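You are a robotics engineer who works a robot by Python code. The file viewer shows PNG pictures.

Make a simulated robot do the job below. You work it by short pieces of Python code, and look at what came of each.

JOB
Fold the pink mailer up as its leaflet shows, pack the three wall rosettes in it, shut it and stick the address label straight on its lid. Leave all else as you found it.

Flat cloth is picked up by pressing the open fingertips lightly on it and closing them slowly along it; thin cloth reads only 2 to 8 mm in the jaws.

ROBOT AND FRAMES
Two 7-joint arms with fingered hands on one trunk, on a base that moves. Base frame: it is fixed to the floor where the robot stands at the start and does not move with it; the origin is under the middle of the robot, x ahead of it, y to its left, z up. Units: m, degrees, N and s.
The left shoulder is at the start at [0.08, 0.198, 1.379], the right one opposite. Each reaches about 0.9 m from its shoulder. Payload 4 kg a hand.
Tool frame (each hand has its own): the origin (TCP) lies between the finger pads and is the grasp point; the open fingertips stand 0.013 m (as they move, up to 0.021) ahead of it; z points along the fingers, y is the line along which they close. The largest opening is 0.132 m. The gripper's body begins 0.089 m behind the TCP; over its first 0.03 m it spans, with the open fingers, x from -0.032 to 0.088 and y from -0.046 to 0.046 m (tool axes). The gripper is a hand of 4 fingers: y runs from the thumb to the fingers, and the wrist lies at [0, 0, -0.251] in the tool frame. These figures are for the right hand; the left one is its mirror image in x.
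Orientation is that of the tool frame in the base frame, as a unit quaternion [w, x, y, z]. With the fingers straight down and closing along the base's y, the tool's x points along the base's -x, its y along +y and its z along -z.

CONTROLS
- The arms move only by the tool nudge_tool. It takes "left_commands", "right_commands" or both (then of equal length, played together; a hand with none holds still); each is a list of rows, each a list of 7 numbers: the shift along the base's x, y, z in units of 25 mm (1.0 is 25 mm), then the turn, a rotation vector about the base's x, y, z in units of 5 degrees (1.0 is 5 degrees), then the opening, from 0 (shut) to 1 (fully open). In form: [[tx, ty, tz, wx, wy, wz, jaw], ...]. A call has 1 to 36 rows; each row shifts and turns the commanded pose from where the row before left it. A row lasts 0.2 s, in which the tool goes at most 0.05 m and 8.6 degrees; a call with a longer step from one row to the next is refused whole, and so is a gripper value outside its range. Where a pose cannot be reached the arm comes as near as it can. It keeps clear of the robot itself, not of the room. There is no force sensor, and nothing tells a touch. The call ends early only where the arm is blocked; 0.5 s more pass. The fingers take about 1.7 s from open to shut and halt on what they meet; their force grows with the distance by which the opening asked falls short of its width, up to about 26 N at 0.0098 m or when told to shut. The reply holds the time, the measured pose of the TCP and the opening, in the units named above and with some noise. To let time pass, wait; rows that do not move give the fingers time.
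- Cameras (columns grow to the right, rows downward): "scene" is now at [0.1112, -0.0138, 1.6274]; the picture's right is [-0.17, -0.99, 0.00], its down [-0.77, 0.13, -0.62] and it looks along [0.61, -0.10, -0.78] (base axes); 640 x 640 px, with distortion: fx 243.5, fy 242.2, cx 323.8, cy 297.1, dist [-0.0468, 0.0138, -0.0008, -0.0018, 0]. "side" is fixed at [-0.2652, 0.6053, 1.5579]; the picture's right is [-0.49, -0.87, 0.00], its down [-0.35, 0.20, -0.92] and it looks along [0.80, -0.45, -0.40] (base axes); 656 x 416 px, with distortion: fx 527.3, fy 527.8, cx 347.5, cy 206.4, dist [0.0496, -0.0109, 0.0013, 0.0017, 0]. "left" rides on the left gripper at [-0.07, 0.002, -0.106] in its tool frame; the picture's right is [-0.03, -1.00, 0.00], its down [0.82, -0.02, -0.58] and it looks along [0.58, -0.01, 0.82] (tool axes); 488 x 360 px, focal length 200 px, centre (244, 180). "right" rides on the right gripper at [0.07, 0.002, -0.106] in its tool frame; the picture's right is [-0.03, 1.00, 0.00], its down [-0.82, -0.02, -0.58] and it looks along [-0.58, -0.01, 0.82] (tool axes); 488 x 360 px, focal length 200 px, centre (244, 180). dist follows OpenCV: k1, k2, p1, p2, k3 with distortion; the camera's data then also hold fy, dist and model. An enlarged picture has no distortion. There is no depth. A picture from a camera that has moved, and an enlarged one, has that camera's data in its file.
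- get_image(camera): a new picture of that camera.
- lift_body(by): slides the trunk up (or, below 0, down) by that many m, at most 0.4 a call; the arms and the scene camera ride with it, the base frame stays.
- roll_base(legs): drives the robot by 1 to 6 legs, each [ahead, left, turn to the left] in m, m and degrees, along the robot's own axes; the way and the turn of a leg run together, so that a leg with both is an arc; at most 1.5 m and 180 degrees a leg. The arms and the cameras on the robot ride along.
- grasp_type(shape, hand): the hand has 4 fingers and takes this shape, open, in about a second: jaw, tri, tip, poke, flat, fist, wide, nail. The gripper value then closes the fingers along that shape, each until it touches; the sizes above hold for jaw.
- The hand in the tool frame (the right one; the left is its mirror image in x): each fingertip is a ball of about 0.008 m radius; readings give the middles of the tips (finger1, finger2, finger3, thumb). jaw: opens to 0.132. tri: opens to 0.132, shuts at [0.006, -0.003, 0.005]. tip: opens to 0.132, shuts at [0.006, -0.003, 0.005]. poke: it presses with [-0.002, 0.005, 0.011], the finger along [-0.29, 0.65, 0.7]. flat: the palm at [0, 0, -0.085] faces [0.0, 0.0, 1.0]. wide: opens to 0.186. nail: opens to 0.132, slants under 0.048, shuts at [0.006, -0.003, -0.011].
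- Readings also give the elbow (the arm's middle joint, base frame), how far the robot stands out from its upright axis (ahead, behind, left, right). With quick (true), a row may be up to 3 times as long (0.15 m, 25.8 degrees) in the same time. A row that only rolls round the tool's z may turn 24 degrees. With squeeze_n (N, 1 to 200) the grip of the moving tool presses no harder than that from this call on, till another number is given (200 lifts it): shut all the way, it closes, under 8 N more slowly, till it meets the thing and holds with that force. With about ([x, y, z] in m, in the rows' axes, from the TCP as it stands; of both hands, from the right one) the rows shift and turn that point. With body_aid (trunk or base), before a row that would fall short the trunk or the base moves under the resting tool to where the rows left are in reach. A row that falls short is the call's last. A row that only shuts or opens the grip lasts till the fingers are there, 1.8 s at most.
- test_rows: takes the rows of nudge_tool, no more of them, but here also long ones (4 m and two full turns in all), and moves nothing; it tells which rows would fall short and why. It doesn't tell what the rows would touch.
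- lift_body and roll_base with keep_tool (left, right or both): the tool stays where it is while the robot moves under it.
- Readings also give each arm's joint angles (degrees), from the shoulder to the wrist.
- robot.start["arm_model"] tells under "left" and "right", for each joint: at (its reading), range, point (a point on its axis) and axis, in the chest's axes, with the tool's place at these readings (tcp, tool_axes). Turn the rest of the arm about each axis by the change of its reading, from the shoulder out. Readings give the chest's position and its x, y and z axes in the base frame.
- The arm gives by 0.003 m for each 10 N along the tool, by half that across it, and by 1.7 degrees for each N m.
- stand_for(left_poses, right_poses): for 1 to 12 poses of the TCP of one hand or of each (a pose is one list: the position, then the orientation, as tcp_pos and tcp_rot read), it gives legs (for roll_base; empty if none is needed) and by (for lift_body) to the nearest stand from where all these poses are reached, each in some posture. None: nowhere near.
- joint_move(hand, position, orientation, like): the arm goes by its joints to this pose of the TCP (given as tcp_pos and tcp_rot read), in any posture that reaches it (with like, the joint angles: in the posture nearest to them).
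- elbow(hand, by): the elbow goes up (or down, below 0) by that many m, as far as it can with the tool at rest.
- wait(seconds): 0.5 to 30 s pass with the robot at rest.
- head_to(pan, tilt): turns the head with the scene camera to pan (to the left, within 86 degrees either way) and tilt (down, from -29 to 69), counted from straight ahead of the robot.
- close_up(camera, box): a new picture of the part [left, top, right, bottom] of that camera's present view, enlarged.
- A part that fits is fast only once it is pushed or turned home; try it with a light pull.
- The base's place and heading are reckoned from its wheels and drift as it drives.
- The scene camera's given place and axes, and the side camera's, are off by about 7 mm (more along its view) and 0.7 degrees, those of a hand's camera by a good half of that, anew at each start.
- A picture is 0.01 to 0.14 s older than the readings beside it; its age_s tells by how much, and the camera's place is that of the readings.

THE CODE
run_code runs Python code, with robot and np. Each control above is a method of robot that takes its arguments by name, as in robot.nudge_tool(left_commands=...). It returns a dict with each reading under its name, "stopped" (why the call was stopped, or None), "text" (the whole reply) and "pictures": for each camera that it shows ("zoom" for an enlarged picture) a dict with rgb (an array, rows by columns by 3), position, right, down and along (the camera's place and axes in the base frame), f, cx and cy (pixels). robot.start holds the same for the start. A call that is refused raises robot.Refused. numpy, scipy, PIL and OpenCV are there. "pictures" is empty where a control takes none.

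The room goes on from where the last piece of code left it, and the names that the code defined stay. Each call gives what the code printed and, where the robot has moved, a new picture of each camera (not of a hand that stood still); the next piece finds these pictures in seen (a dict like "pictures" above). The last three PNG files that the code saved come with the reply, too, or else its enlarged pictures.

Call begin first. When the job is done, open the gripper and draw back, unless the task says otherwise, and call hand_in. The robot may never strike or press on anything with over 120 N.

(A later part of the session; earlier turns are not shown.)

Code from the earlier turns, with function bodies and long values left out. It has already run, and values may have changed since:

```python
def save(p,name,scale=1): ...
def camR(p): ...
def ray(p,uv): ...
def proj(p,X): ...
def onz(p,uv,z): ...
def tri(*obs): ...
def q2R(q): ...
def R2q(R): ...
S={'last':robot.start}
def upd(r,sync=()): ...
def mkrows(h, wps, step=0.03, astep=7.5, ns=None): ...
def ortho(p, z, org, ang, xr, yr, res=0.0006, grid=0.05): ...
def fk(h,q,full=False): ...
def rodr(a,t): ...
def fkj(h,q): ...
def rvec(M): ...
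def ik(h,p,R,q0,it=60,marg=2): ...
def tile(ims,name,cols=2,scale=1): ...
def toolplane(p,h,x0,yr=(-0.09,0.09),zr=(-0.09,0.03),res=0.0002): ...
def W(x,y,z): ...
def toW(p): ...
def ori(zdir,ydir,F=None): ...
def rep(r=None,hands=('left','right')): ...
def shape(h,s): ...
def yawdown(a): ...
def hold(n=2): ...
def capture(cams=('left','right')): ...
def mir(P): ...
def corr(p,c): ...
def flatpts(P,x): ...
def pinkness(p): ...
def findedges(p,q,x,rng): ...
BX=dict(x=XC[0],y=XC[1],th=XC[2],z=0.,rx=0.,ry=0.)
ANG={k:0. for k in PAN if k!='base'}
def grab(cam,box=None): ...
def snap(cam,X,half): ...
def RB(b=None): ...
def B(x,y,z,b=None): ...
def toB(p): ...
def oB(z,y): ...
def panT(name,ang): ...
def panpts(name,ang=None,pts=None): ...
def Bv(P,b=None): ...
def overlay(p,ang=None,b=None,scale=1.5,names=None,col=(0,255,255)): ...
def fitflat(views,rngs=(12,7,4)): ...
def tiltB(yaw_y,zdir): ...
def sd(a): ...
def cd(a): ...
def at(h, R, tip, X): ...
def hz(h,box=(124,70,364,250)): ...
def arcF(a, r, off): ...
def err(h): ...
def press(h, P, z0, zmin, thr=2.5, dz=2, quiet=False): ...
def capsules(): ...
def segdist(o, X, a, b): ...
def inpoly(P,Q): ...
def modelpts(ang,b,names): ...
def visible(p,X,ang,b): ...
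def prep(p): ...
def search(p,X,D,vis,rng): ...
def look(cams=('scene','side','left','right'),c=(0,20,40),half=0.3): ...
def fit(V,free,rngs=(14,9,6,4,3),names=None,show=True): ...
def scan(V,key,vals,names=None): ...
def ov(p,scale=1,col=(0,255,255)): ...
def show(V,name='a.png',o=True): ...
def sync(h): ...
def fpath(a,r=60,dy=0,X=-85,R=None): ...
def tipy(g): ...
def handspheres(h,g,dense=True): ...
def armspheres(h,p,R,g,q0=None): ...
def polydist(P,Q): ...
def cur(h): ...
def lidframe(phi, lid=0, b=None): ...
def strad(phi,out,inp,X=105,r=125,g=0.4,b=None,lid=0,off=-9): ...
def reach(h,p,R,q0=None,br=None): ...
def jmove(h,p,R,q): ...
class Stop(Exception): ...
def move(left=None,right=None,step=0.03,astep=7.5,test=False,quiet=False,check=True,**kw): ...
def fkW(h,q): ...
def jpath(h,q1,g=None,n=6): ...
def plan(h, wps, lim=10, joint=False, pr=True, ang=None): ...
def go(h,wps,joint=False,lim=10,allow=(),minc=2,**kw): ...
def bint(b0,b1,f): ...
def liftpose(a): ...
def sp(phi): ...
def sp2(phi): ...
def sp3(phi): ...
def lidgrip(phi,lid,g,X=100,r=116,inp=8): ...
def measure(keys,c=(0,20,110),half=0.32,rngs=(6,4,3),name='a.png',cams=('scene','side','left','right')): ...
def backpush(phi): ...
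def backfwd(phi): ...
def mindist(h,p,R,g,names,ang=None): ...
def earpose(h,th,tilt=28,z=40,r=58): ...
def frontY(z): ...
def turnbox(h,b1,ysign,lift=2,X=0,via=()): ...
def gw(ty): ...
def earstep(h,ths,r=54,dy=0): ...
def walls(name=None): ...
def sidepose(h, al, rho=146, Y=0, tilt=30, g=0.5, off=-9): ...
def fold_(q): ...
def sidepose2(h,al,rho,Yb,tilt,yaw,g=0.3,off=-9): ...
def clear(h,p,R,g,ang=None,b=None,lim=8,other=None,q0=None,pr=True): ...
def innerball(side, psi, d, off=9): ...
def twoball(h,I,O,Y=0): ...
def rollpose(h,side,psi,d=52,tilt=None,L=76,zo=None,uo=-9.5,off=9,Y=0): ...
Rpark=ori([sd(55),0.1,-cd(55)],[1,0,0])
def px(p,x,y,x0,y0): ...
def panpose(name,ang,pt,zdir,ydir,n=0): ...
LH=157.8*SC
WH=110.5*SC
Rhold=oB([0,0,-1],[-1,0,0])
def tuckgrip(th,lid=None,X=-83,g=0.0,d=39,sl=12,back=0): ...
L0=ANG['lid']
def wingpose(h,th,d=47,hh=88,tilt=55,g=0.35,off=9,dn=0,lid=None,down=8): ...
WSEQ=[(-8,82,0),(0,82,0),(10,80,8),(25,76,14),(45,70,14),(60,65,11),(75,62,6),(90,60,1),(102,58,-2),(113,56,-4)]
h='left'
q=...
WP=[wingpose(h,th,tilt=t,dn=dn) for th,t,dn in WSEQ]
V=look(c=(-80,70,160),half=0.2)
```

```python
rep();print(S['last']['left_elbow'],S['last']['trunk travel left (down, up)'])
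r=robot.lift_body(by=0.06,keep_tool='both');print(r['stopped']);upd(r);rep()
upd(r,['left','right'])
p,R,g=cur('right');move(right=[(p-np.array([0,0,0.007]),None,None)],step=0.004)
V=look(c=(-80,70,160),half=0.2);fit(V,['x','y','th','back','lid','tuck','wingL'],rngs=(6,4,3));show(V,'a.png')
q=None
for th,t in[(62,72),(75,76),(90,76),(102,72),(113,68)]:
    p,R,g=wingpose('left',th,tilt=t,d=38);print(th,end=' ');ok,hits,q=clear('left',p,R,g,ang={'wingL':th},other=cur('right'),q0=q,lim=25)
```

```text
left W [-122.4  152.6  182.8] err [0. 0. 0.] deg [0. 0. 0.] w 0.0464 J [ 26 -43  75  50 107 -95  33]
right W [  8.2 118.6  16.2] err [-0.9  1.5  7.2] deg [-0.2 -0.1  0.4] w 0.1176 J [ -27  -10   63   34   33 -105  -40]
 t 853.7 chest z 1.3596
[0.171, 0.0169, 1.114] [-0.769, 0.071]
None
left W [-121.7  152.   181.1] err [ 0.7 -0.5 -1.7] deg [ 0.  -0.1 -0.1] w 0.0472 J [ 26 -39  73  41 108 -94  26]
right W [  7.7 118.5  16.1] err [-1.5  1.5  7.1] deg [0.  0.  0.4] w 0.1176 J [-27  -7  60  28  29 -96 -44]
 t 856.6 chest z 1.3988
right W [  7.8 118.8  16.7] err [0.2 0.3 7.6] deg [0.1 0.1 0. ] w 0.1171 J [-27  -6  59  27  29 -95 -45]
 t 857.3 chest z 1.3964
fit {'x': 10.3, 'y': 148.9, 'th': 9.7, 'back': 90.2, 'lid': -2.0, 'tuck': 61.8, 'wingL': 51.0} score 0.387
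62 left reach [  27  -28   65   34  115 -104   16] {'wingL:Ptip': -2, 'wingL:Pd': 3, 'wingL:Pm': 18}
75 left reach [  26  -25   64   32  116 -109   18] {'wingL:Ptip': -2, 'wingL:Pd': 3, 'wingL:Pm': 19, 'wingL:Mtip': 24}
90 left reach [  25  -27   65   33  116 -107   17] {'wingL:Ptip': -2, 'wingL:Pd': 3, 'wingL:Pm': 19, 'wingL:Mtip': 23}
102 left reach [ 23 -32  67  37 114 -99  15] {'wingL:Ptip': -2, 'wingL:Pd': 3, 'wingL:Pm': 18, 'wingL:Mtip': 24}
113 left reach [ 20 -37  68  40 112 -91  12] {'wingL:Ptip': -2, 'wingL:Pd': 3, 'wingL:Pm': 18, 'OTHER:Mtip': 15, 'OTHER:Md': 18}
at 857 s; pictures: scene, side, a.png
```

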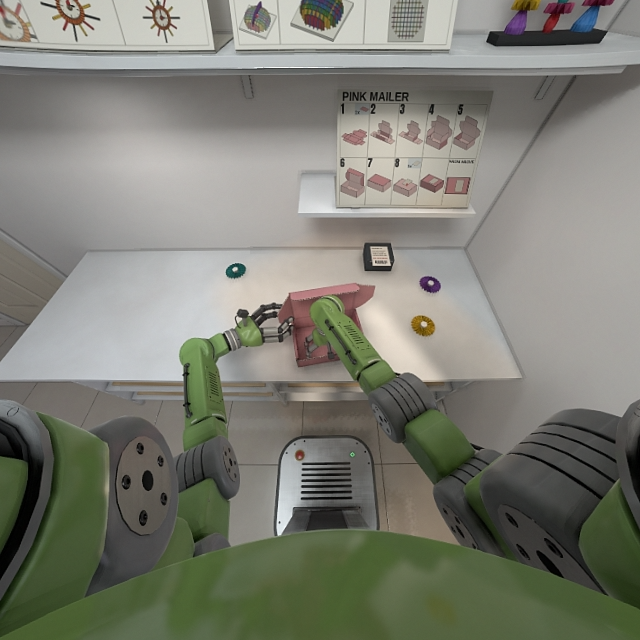

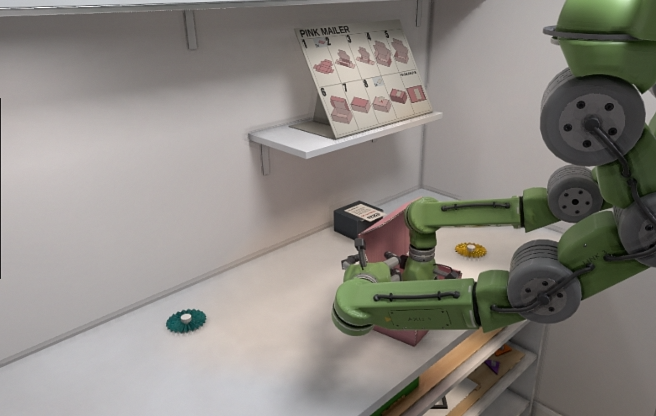

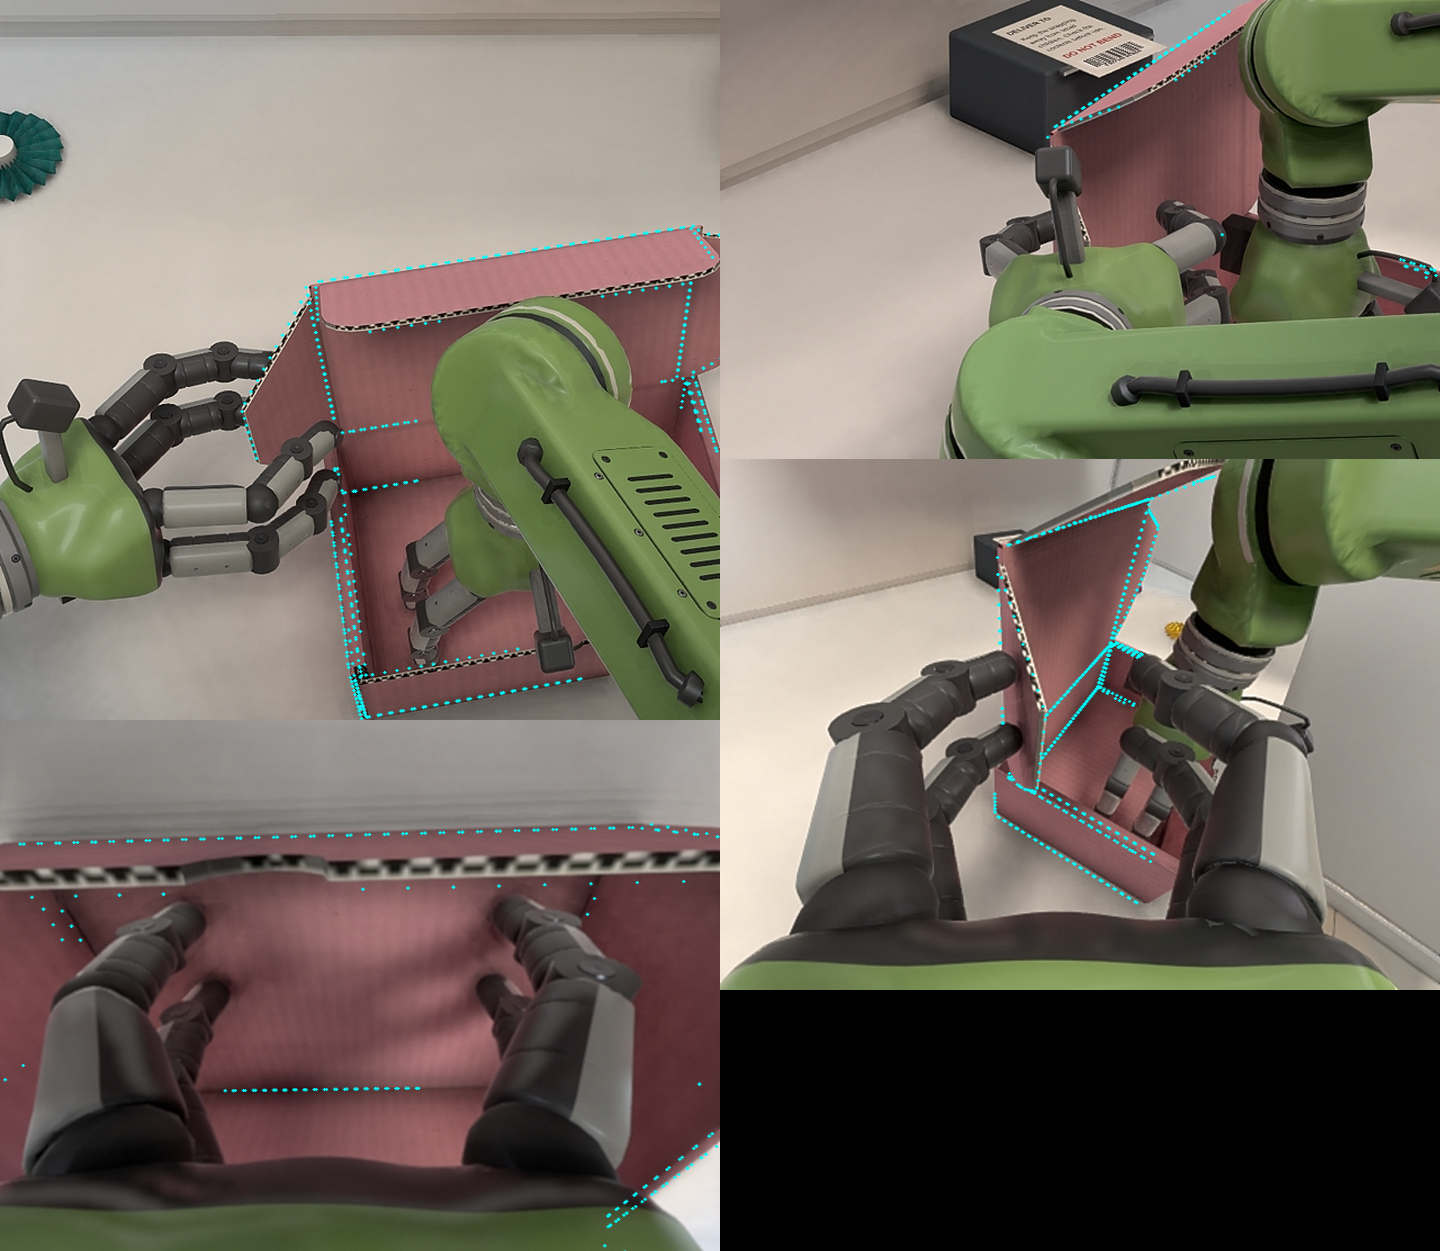

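```python
def fold_(q): return max(sd(-q[1])*sd(q[0]),0.42+(-q[1]-39)*0.01 if q[0]>10 else 0)
h='left';L1=ANG['lid']
WP=[wingpose(h,th,tilt=t,d=38,lid=l) for th,t,l in[(55,70,L1),(62,73,L1-1),(75,77,L1-3),(90,79,L1-5),(104,80,L1-6)]]
move(left=WP,step=0.005,astep=3)
ANG.update(wingL=102,lid=L1-6)
V=look(c=(-80,70,160),half=0.2);scan(V,'lid',range(-14,6,2));scan(V,'wingL',range(90,120,3));fit(V,['back','lid','tuck','wingL'],rngs=(6,4,3));show(V,'a.png')
```

```text
left W [-98.  147.6 176.4] err [-0.7 -1.1  0.8] deg [0.1 0.  0.2] w 0.0467 J [  23  -22   65   30  116 -111   26]
 t 860.2 chest z 1.3989
fit {'back': 93.0, 'lid': -7.8, 'tuck': 61.1, 'wingL': 111.6} score 0.432
at 860 s; pictures: scene, left, side, a.png
```

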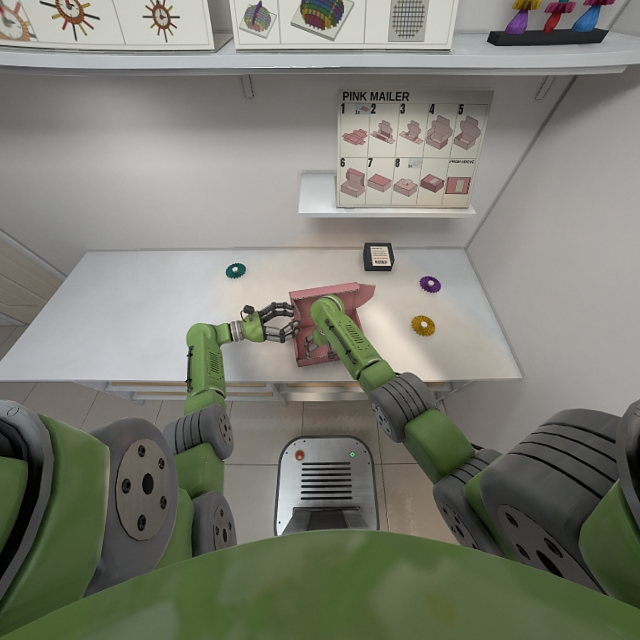

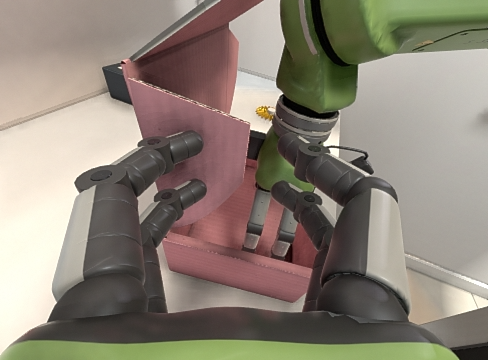

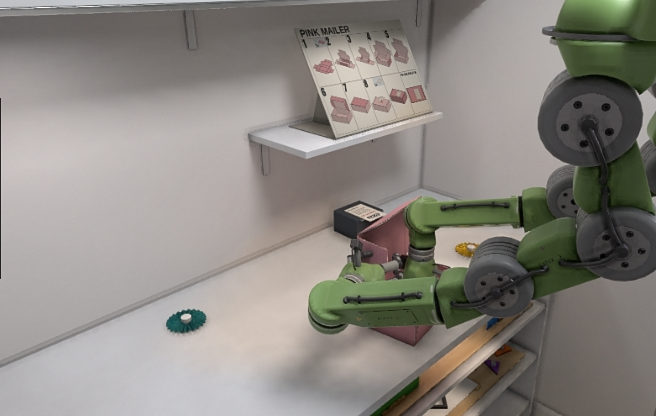

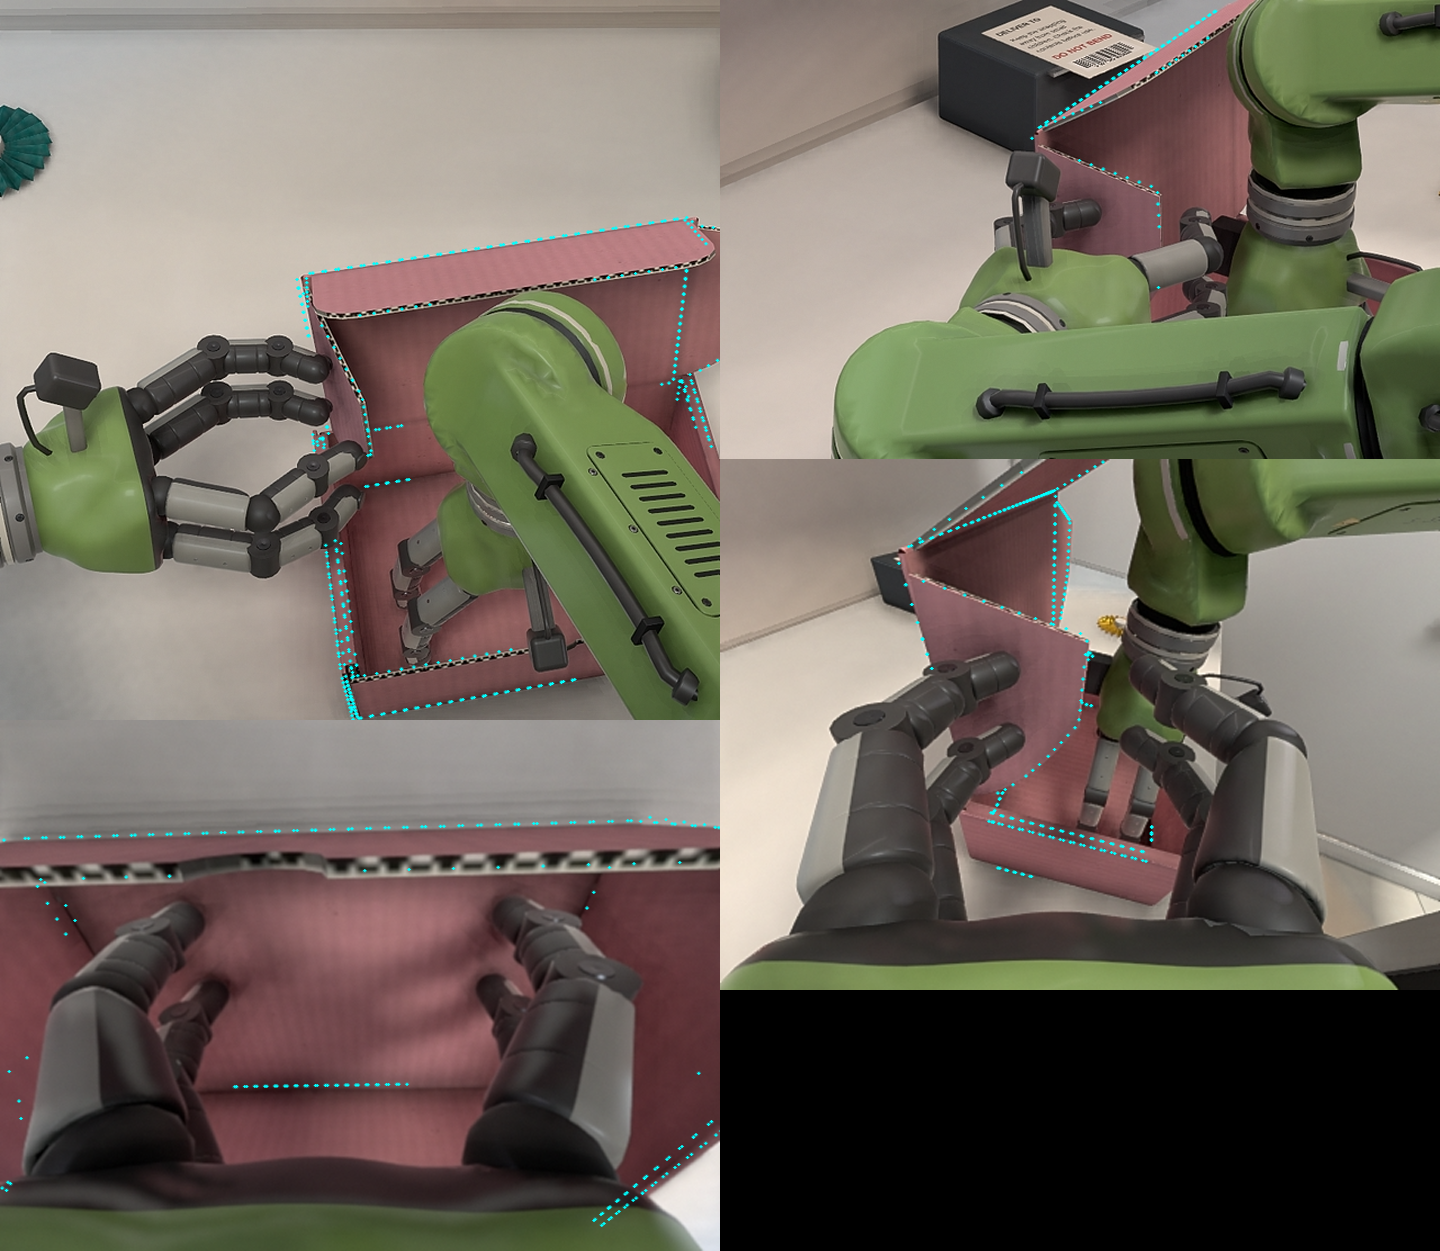

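```python
p,R,g=cur('left')
move(left=[(p+RB().apply([-0.03,0.006,0]),R,g),(p+RB().apply([-0.075,0.006,0.0]),R,g)],step=0.01)
ANG.update(wingL=76,lid=-7,back=89)
V=look(c=(-80,70,160),half=0.2);scan(V,'lid',range(-14,6,2));scan(V,'wingL',range(60,95,3));fit(V,['x','y','th','back','lid','tuck','wingL'],rngs=(6,4,3));show(V,'a.png')
```

```text
left W [-173.2  139.4  177.5] err [-1.  -2.5  1.9] deg [0.2 0.1 0.2] w 0.0465 J [  34  -14   62   23  120 -125   31]
 t 862.4 chest z 1.3989
fit {'x': 11.1, 'y': 149.0, 'th': 9.4, 'back': 91.1, 'lid': -7.2, 'tuck': 62.6, 'wingL': 72.7} score 0.431
at 862 s; pictures: scene, left, side, a.png
```

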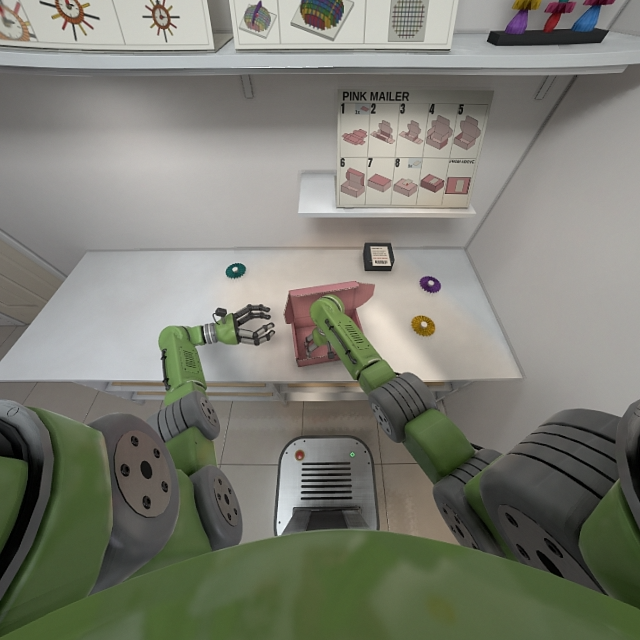

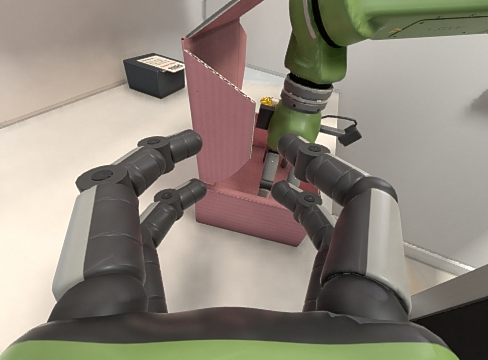

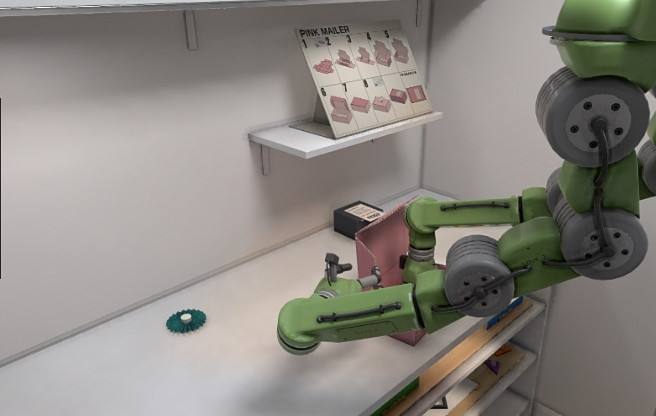

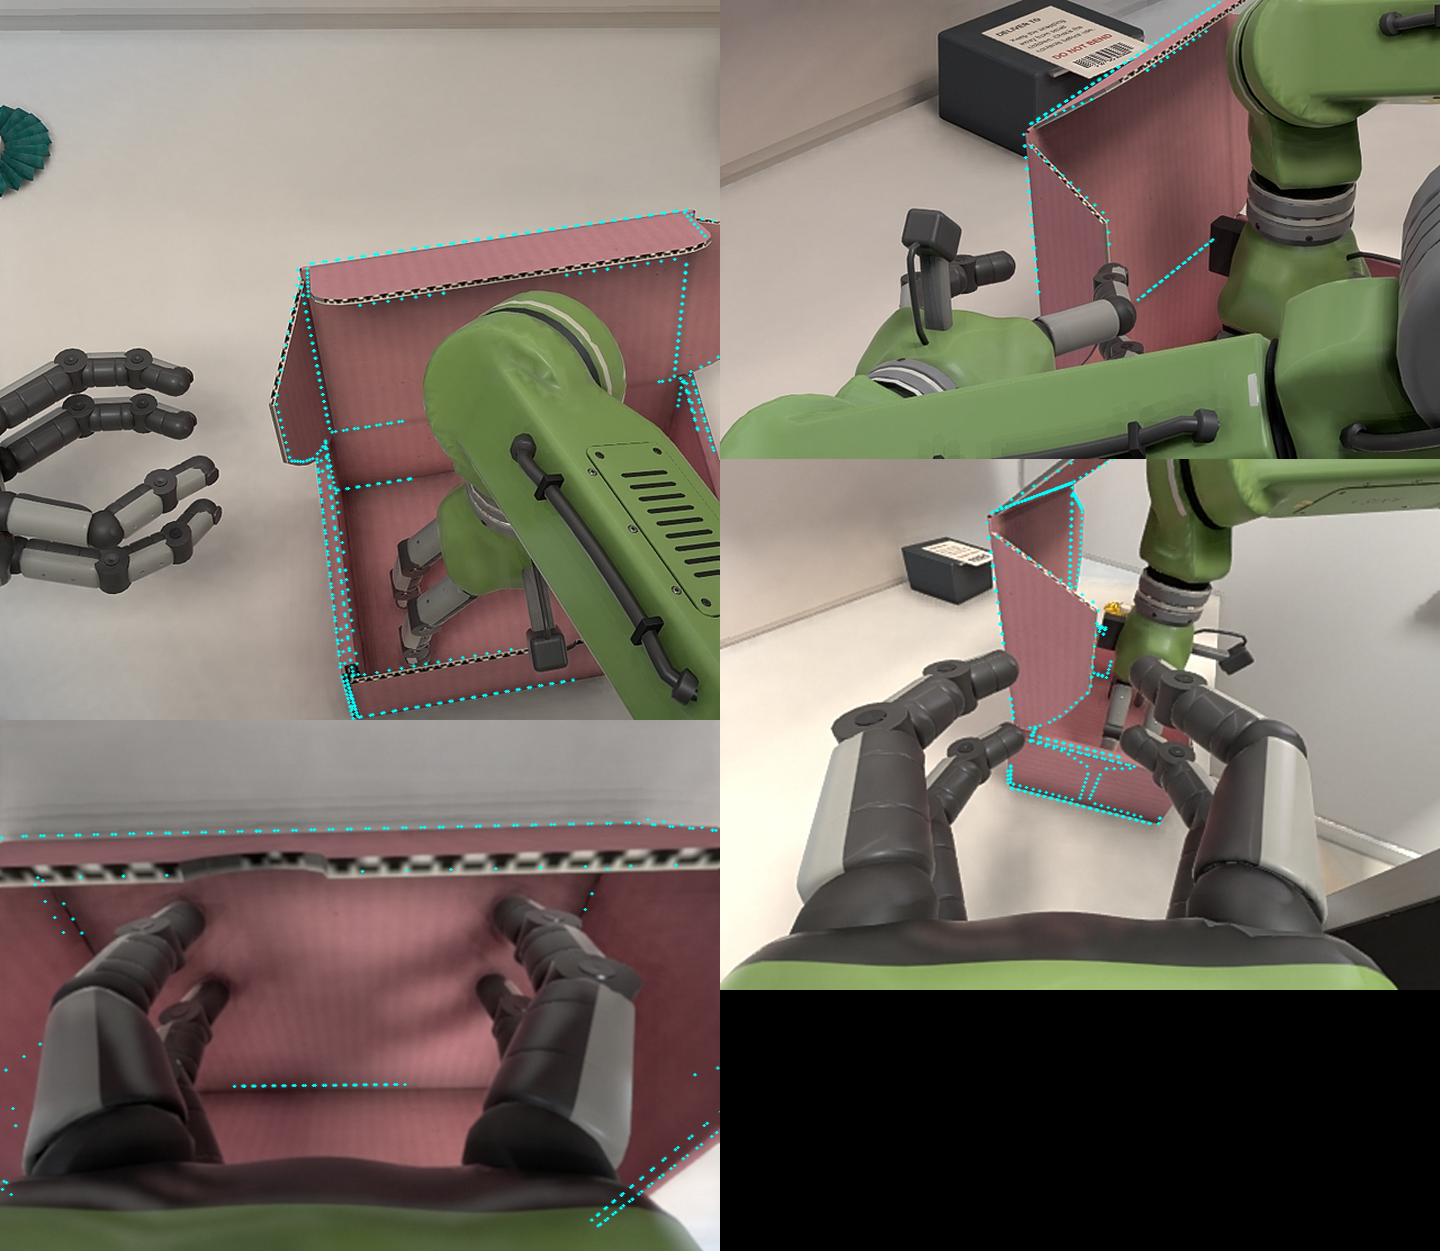

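```python
h='left';L1=ANG['lid']
WP=[wingpose(h,th,tilt=t,d=40,lid=l,off=10.5) for th,t,l in[(70,82,L1),(90,82,L1),(105,82,L1-2),(115,82,L1-4),(124,82,L1-6)]]
plan(h,WP[-1:],lim=15,ang={'wingL':124,'lid':L1-6})
move(left=WP,step=0.006,astep=3)
ANG.update(wingL=122,lid=L1-6)
V=look(c=(-80,70,160),half=0.2);scan(V,'lid',range(-20,2,2));scan(V,'wingL',range(108,136,2));fit(V,['back','lid','tuck','wingL'],rngs=(5,4,3));show(V,'a.png')
```

```text
plan left [  20  -16   62   27  116 -111   30] {'wingL:Ptip': -1, 'wingL:Pd': 3, 'wingL:Pm': 14}
left W [-87.1 156.7 180.6] err [-1.5 -0.5  1.1] deg [0.5 0.  0.1] w 0.0468 J [  21  -18   63   28  116 -112   30]
 t 866.4 chest z 1.3989
fit {'back': 92.2, 'lid': -13.5, 'tuck': 61.3, 'wingL': 123.1} score 0.44
at 866 s; pictures: scene, left, side, a.png
```

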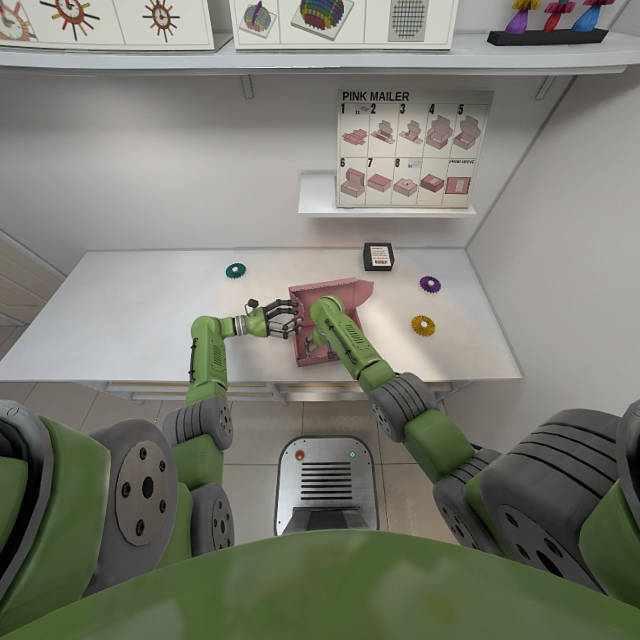

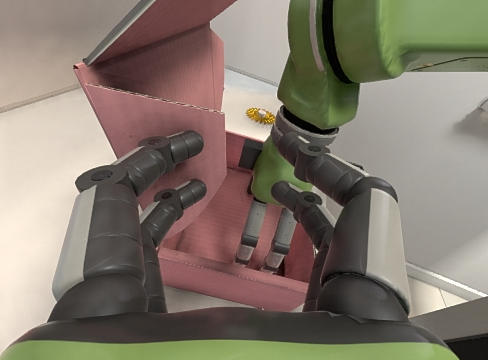

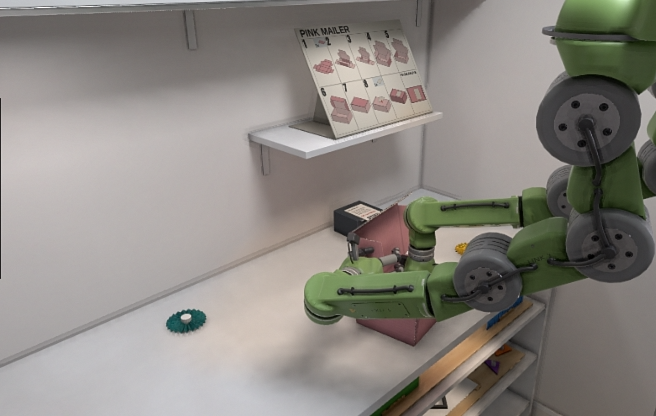

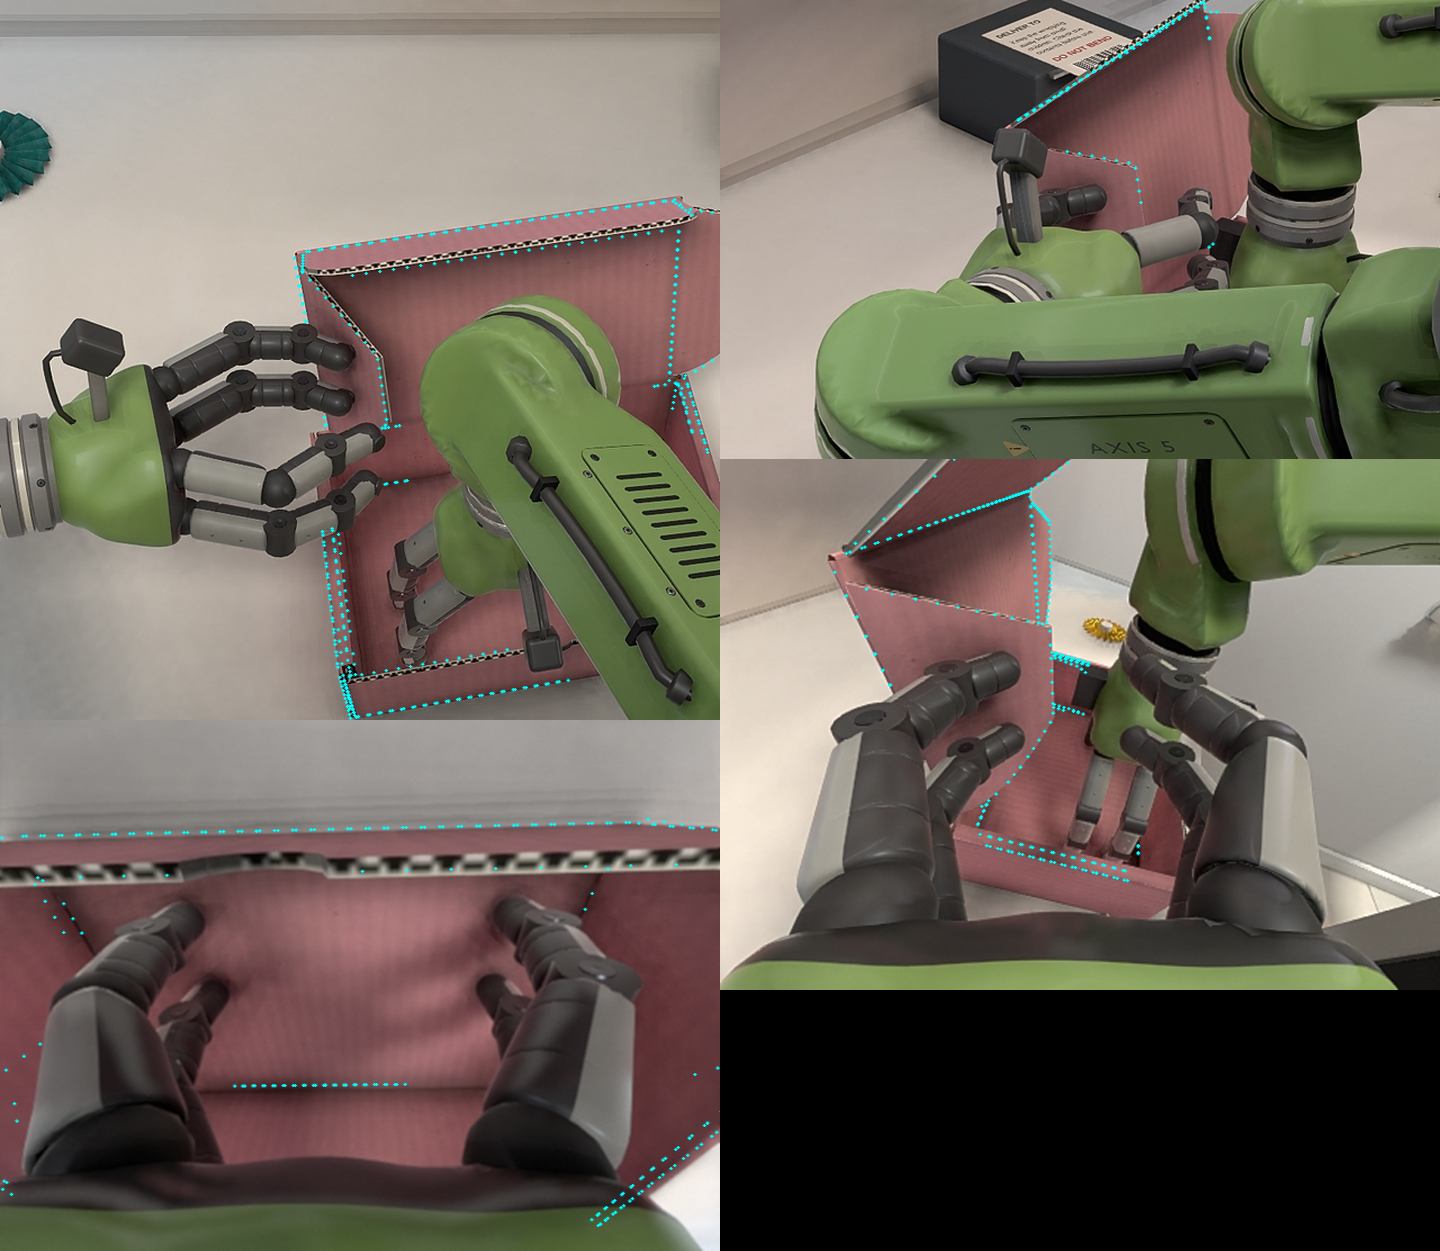

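```python
ANG['back']=91.1
move(left=[wingpose(h,131,tilt=82,d=40,lid=L1-8,off=10.5)],step=0.003,astep=3,quiet=True)
ANG.update(wingL=130,lid=L1-8)
V=look(c=(-80,70,160),half=0.2);fit(V,['back','lid','wingL'],rngs=(5,4,3))
p,R,g=cur('left')
move(left=[(p+RB().apply([-0.03,-0.01,0]),R,g),(p+RB().apply([-0.085,-0.01,0.0]),R,g)],step=0.01)
ANG.update(wingL=86,lid=-9,back=90)
V=look(c=(-80,70,160),half=0.2);scan(V,'lid',range(-16,2,2));scan(V,'wingL',range(74,98,2));fit(V,['x','y','th','back','lid','tuck','wingL'],rngs=(5,4,3));show(V,'a.png')
```

```text
fit {'back': 88.0, 'lid': -10.6, 'wingL': 129.4} score 0.408
left W [-164.7  139.   182.3] err [-0.7 -0.8  1.6] deg [ 0.2  0.2 -0.1] w 0.0467 J [  32  -12   62   21  121 -128   38]
 t 870.2 chest z 1.3989
fit {'x': 11.5, 'y': 149.3, 'th': 9.5, 'back': 92.8, 'lid': -21.1, 'tuck': 61.9, 'wingL': 86.4} score 0.412
at 870 s; pictures: scene, left, side, a.png
```

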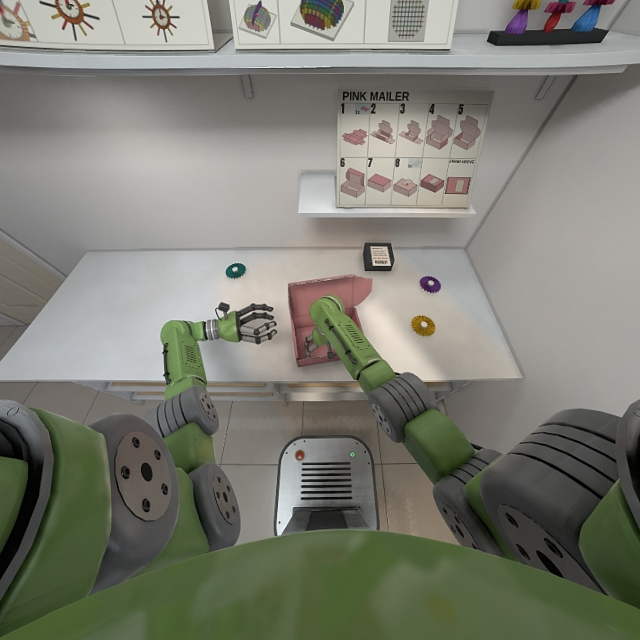

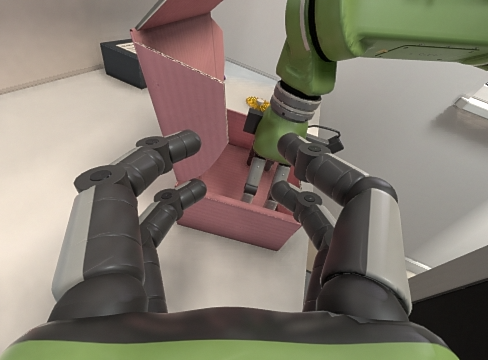

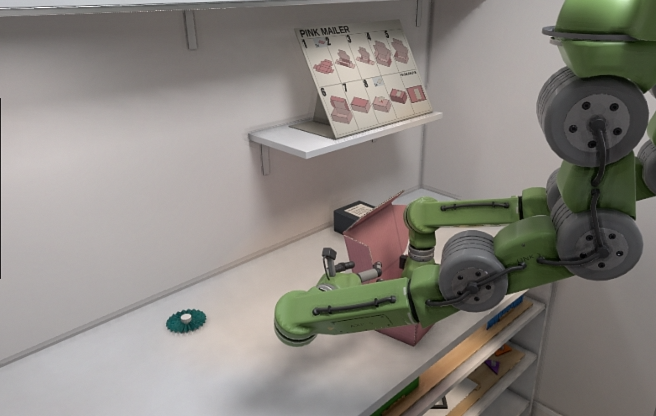

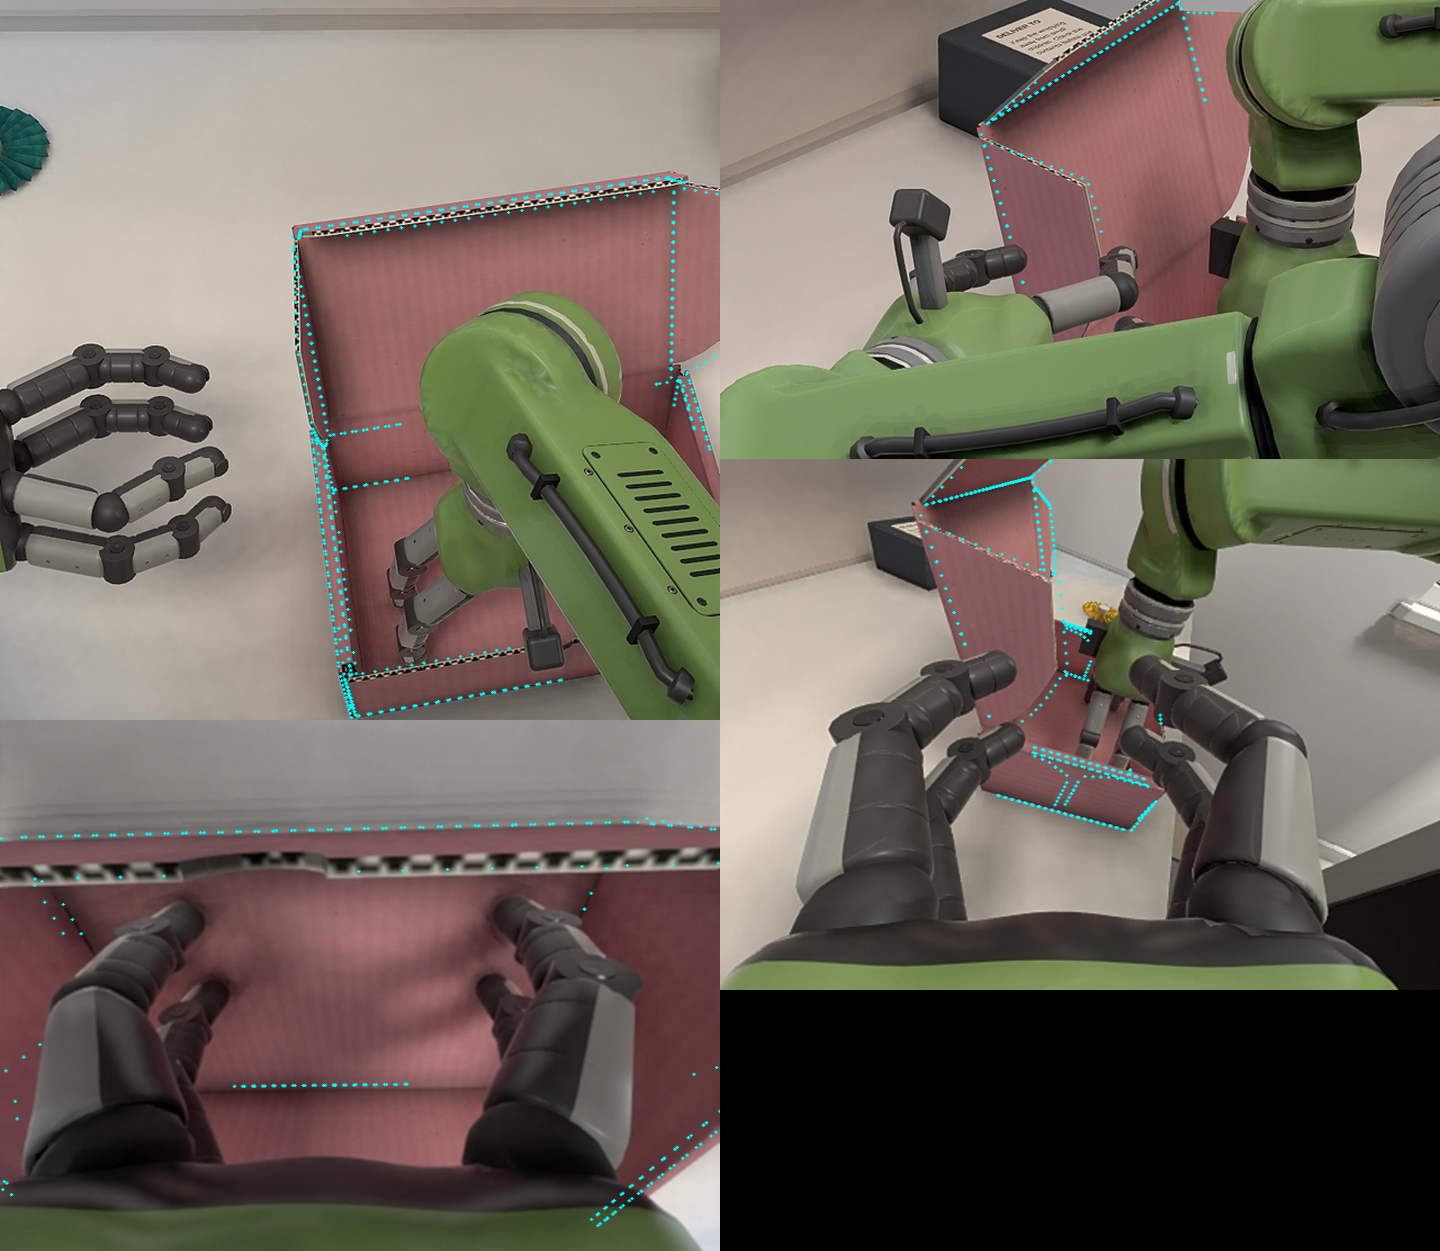

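```python
p,R,g=cur('right');pb=toB(p)
move(right=[(p+np.array([0,0,0.015]),None,None)],step=0.01,quiet=True)
go('right',[(B(pb[0],-33,115),Rhold,0.3)],step=0.02,quiet=True)
sync(['right'])
p,R,g=cur('left')
go('left',[(W(-260,90,160),Rpark,0.35)],step=0.03,quiet=True)
V=look(c=(0,40,130),half=0.22);fit(V,['x','y','th','back','lid','tuck','wingL','wingR','front'],rngs=(5,4,3))
turnbox('right',dict(BX,x=-8,y=152,th=-9),-1,via=[(B(0,-70,118),oB([0,0,-1],[0,-1,0]),0.3)])
V=look(c=(0,40,130),half=0.22);fit(V,['x','y','th'],rngs=(8,5,3));fit(V,['back','lid','tuck','wingL','wingR','front'],rngs=(4,3));show(V,'a.png')
```

```text
sync right [-1.   0.8  0.2]
fit {'x': 11.4, 'y': 149.2, 'th': 9.6, 'back': 87.5, 'lid': -12.9, 'tuck': 60.5, 'wingL': 86.6, 'wingR': 2.4, 'front': 87.1} score 0.364
right W [-20.5  76.7 112.2] err [-0.2  2.4  0.2] deg [ 0.2 -0.   0.4] w 0.04 J [ -33  -20   71   45   40 -118  -98]
 t 889.7 chest z 1.4006
fit {'x': -8.6, 'y': 152.6, 'th': -8.7} score 0.415
fit {'back': 86.4, 'lid': -11.2, 'tuck': 60.3, 'wingL': 86.3, 'wingR': 2.6, 'front': 87.0} score 0.415
at 890 s; pictures: scene, right, left, side, a.png
```

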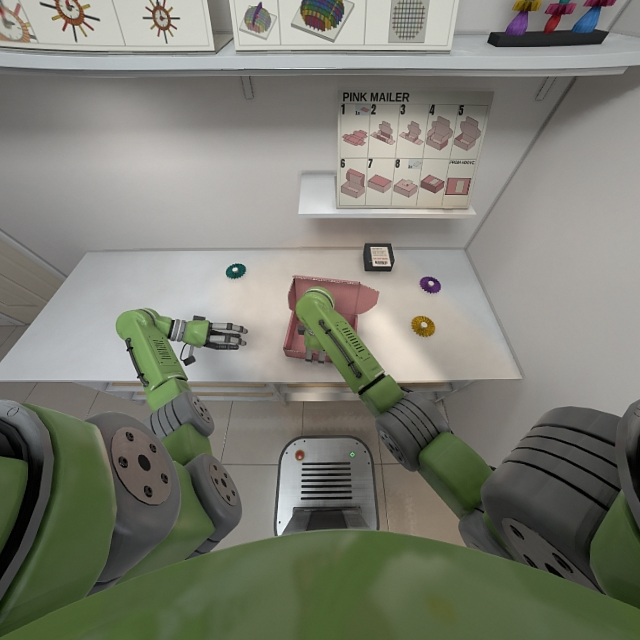

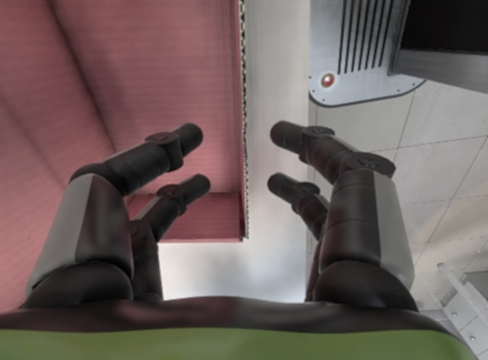

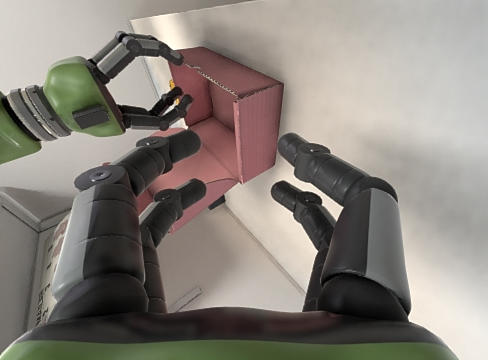

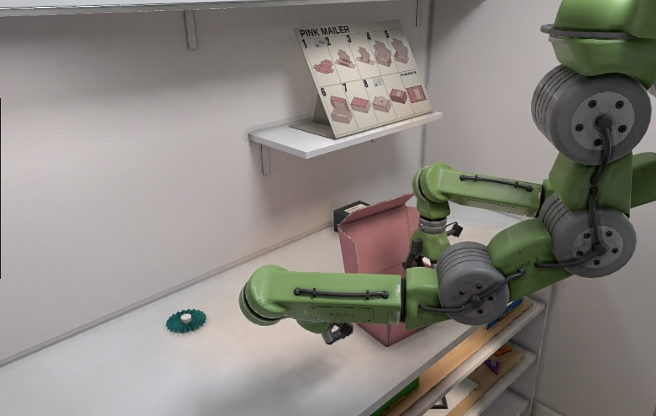

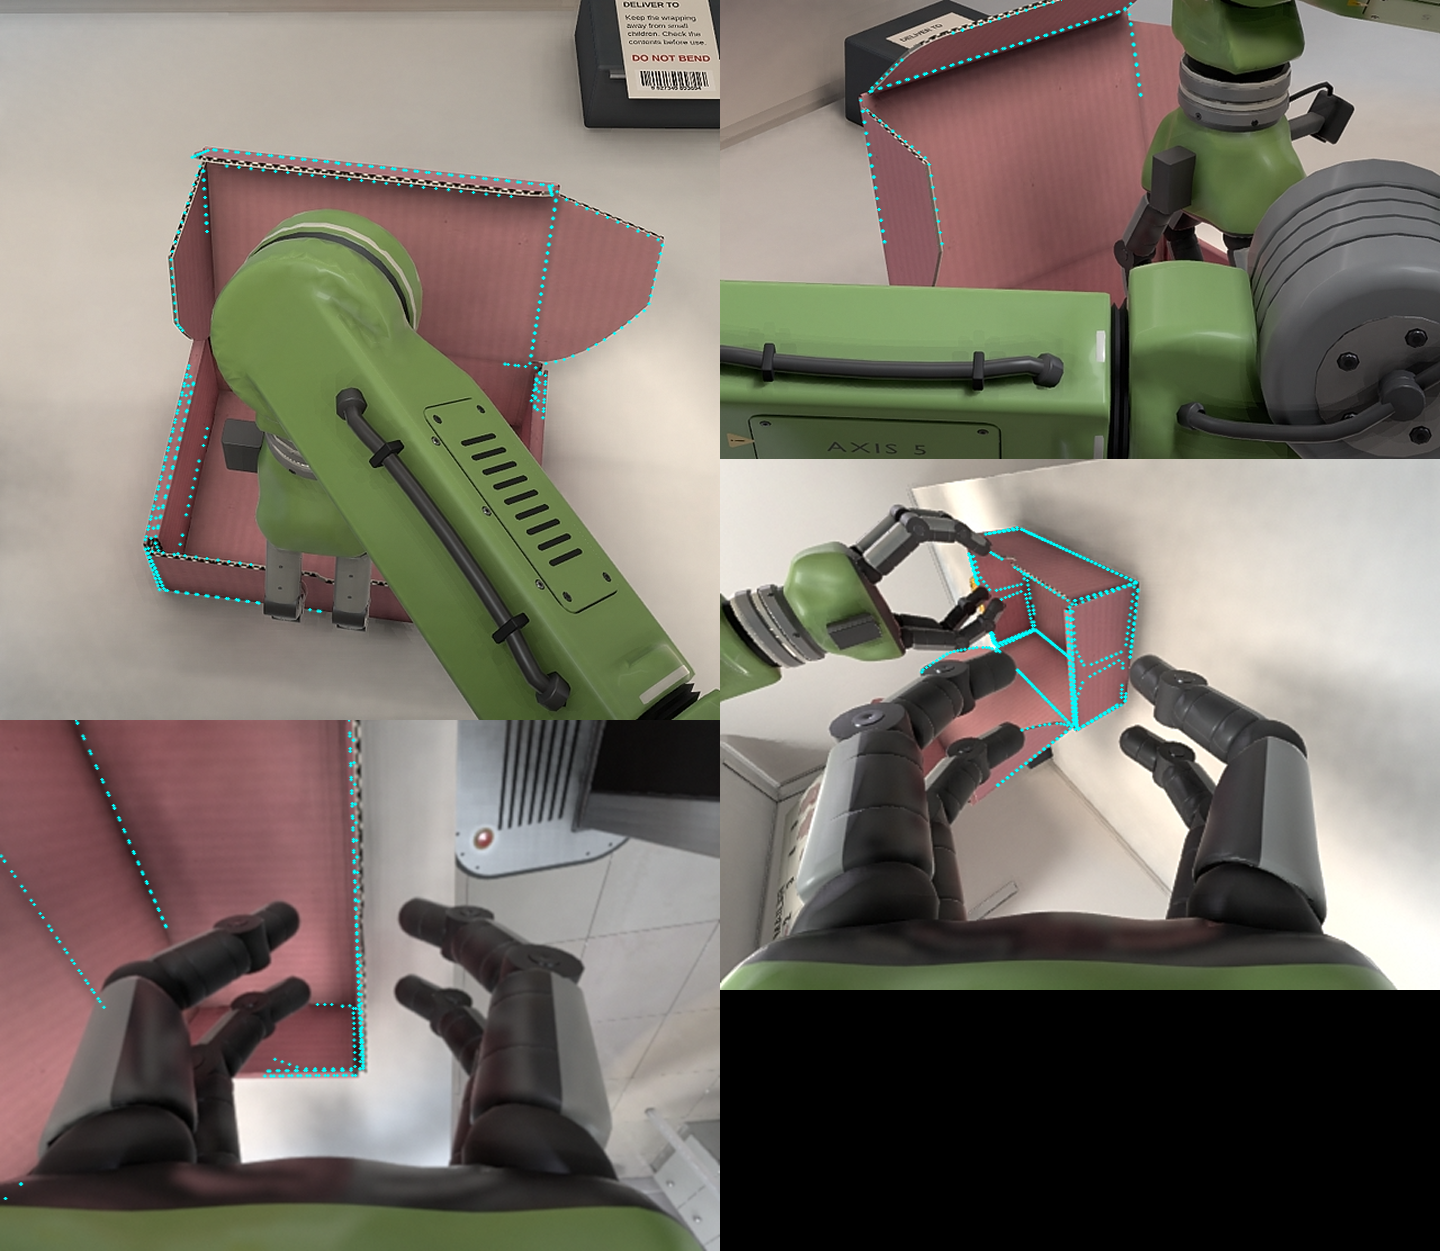

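```python
h='right'
wr=[(B(120,-50,135),oB([-sd(15),0,-cd(15)],[-1,-0.3,0]),0.3),(B(220,20,160),oB([-sd(50),0,-cd(50)],[-1,0.4,0]),0.35),wingpose(h,-8,d=105,tilt=82),wingpose(h,-10,tilt=82)]
for k in range(1,5):plan(h,wr[:k])
go(h,wr,step=0.025,allow=('wingR:P',))
Rholdl=oB([0,0,-1],[1,0,0])
go('left',[(B(-120,-50,130),oB([sd(15),0,-cd(15)],[1,0,0]),0.3),(B(-5,-33,115),Rholdl,0.6),(B(-5,-33,25),Rholdl,0.9)],step=0.025)
e0=err('left')[2]
press('left',lambda z:B(-5,-33,z),19,3,thr=e0+6.5)
V=look(c=(60,60,150),half=0.22);fit(V,['x','y','th','back','lid','wingR'],rngs=(4,3));show(V,'a.png')
```

```text
plan right [  -6  -41   85   52   52 -113  -55] {}
plan right [  28  -13   79   15   90 -123  -35] {}
plan right [  31   31   25    4  116 -124   25] {}
plan right [  25   17   41    5  116 -117   25] {'wingR:Ptip': 10}
plan right [  25   17   41    5  116 -117   25] {'wingR:Ptip': 10}
right W [154.9 218.5 166.1] err [-0.6  0.5 -1.2] deg [-0.1 -0.1  0.1] w 0.0464 J [  25   11   52    3  116 -118   29]
 t 896.4 chest z 1.3754
left W [-18.  121.1  26.2] err [0.5 0.3 1.2] deg [-0.1  0.1 -0.3] w 0.12 J [ -24   -5   42   57   38 -114  -36]
 t 900.0 chest z 1.3771
press left z 7 err [-0.8  0.2  8.4]
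fit {'x': -8.3, 'y': 152.5, 'th': -8.6, 'back': 85.9, 'lid': -10.4, 'wingR': 0.8} score 0.425
at 905 s; pictures: scene, right, left, side, a.png
```

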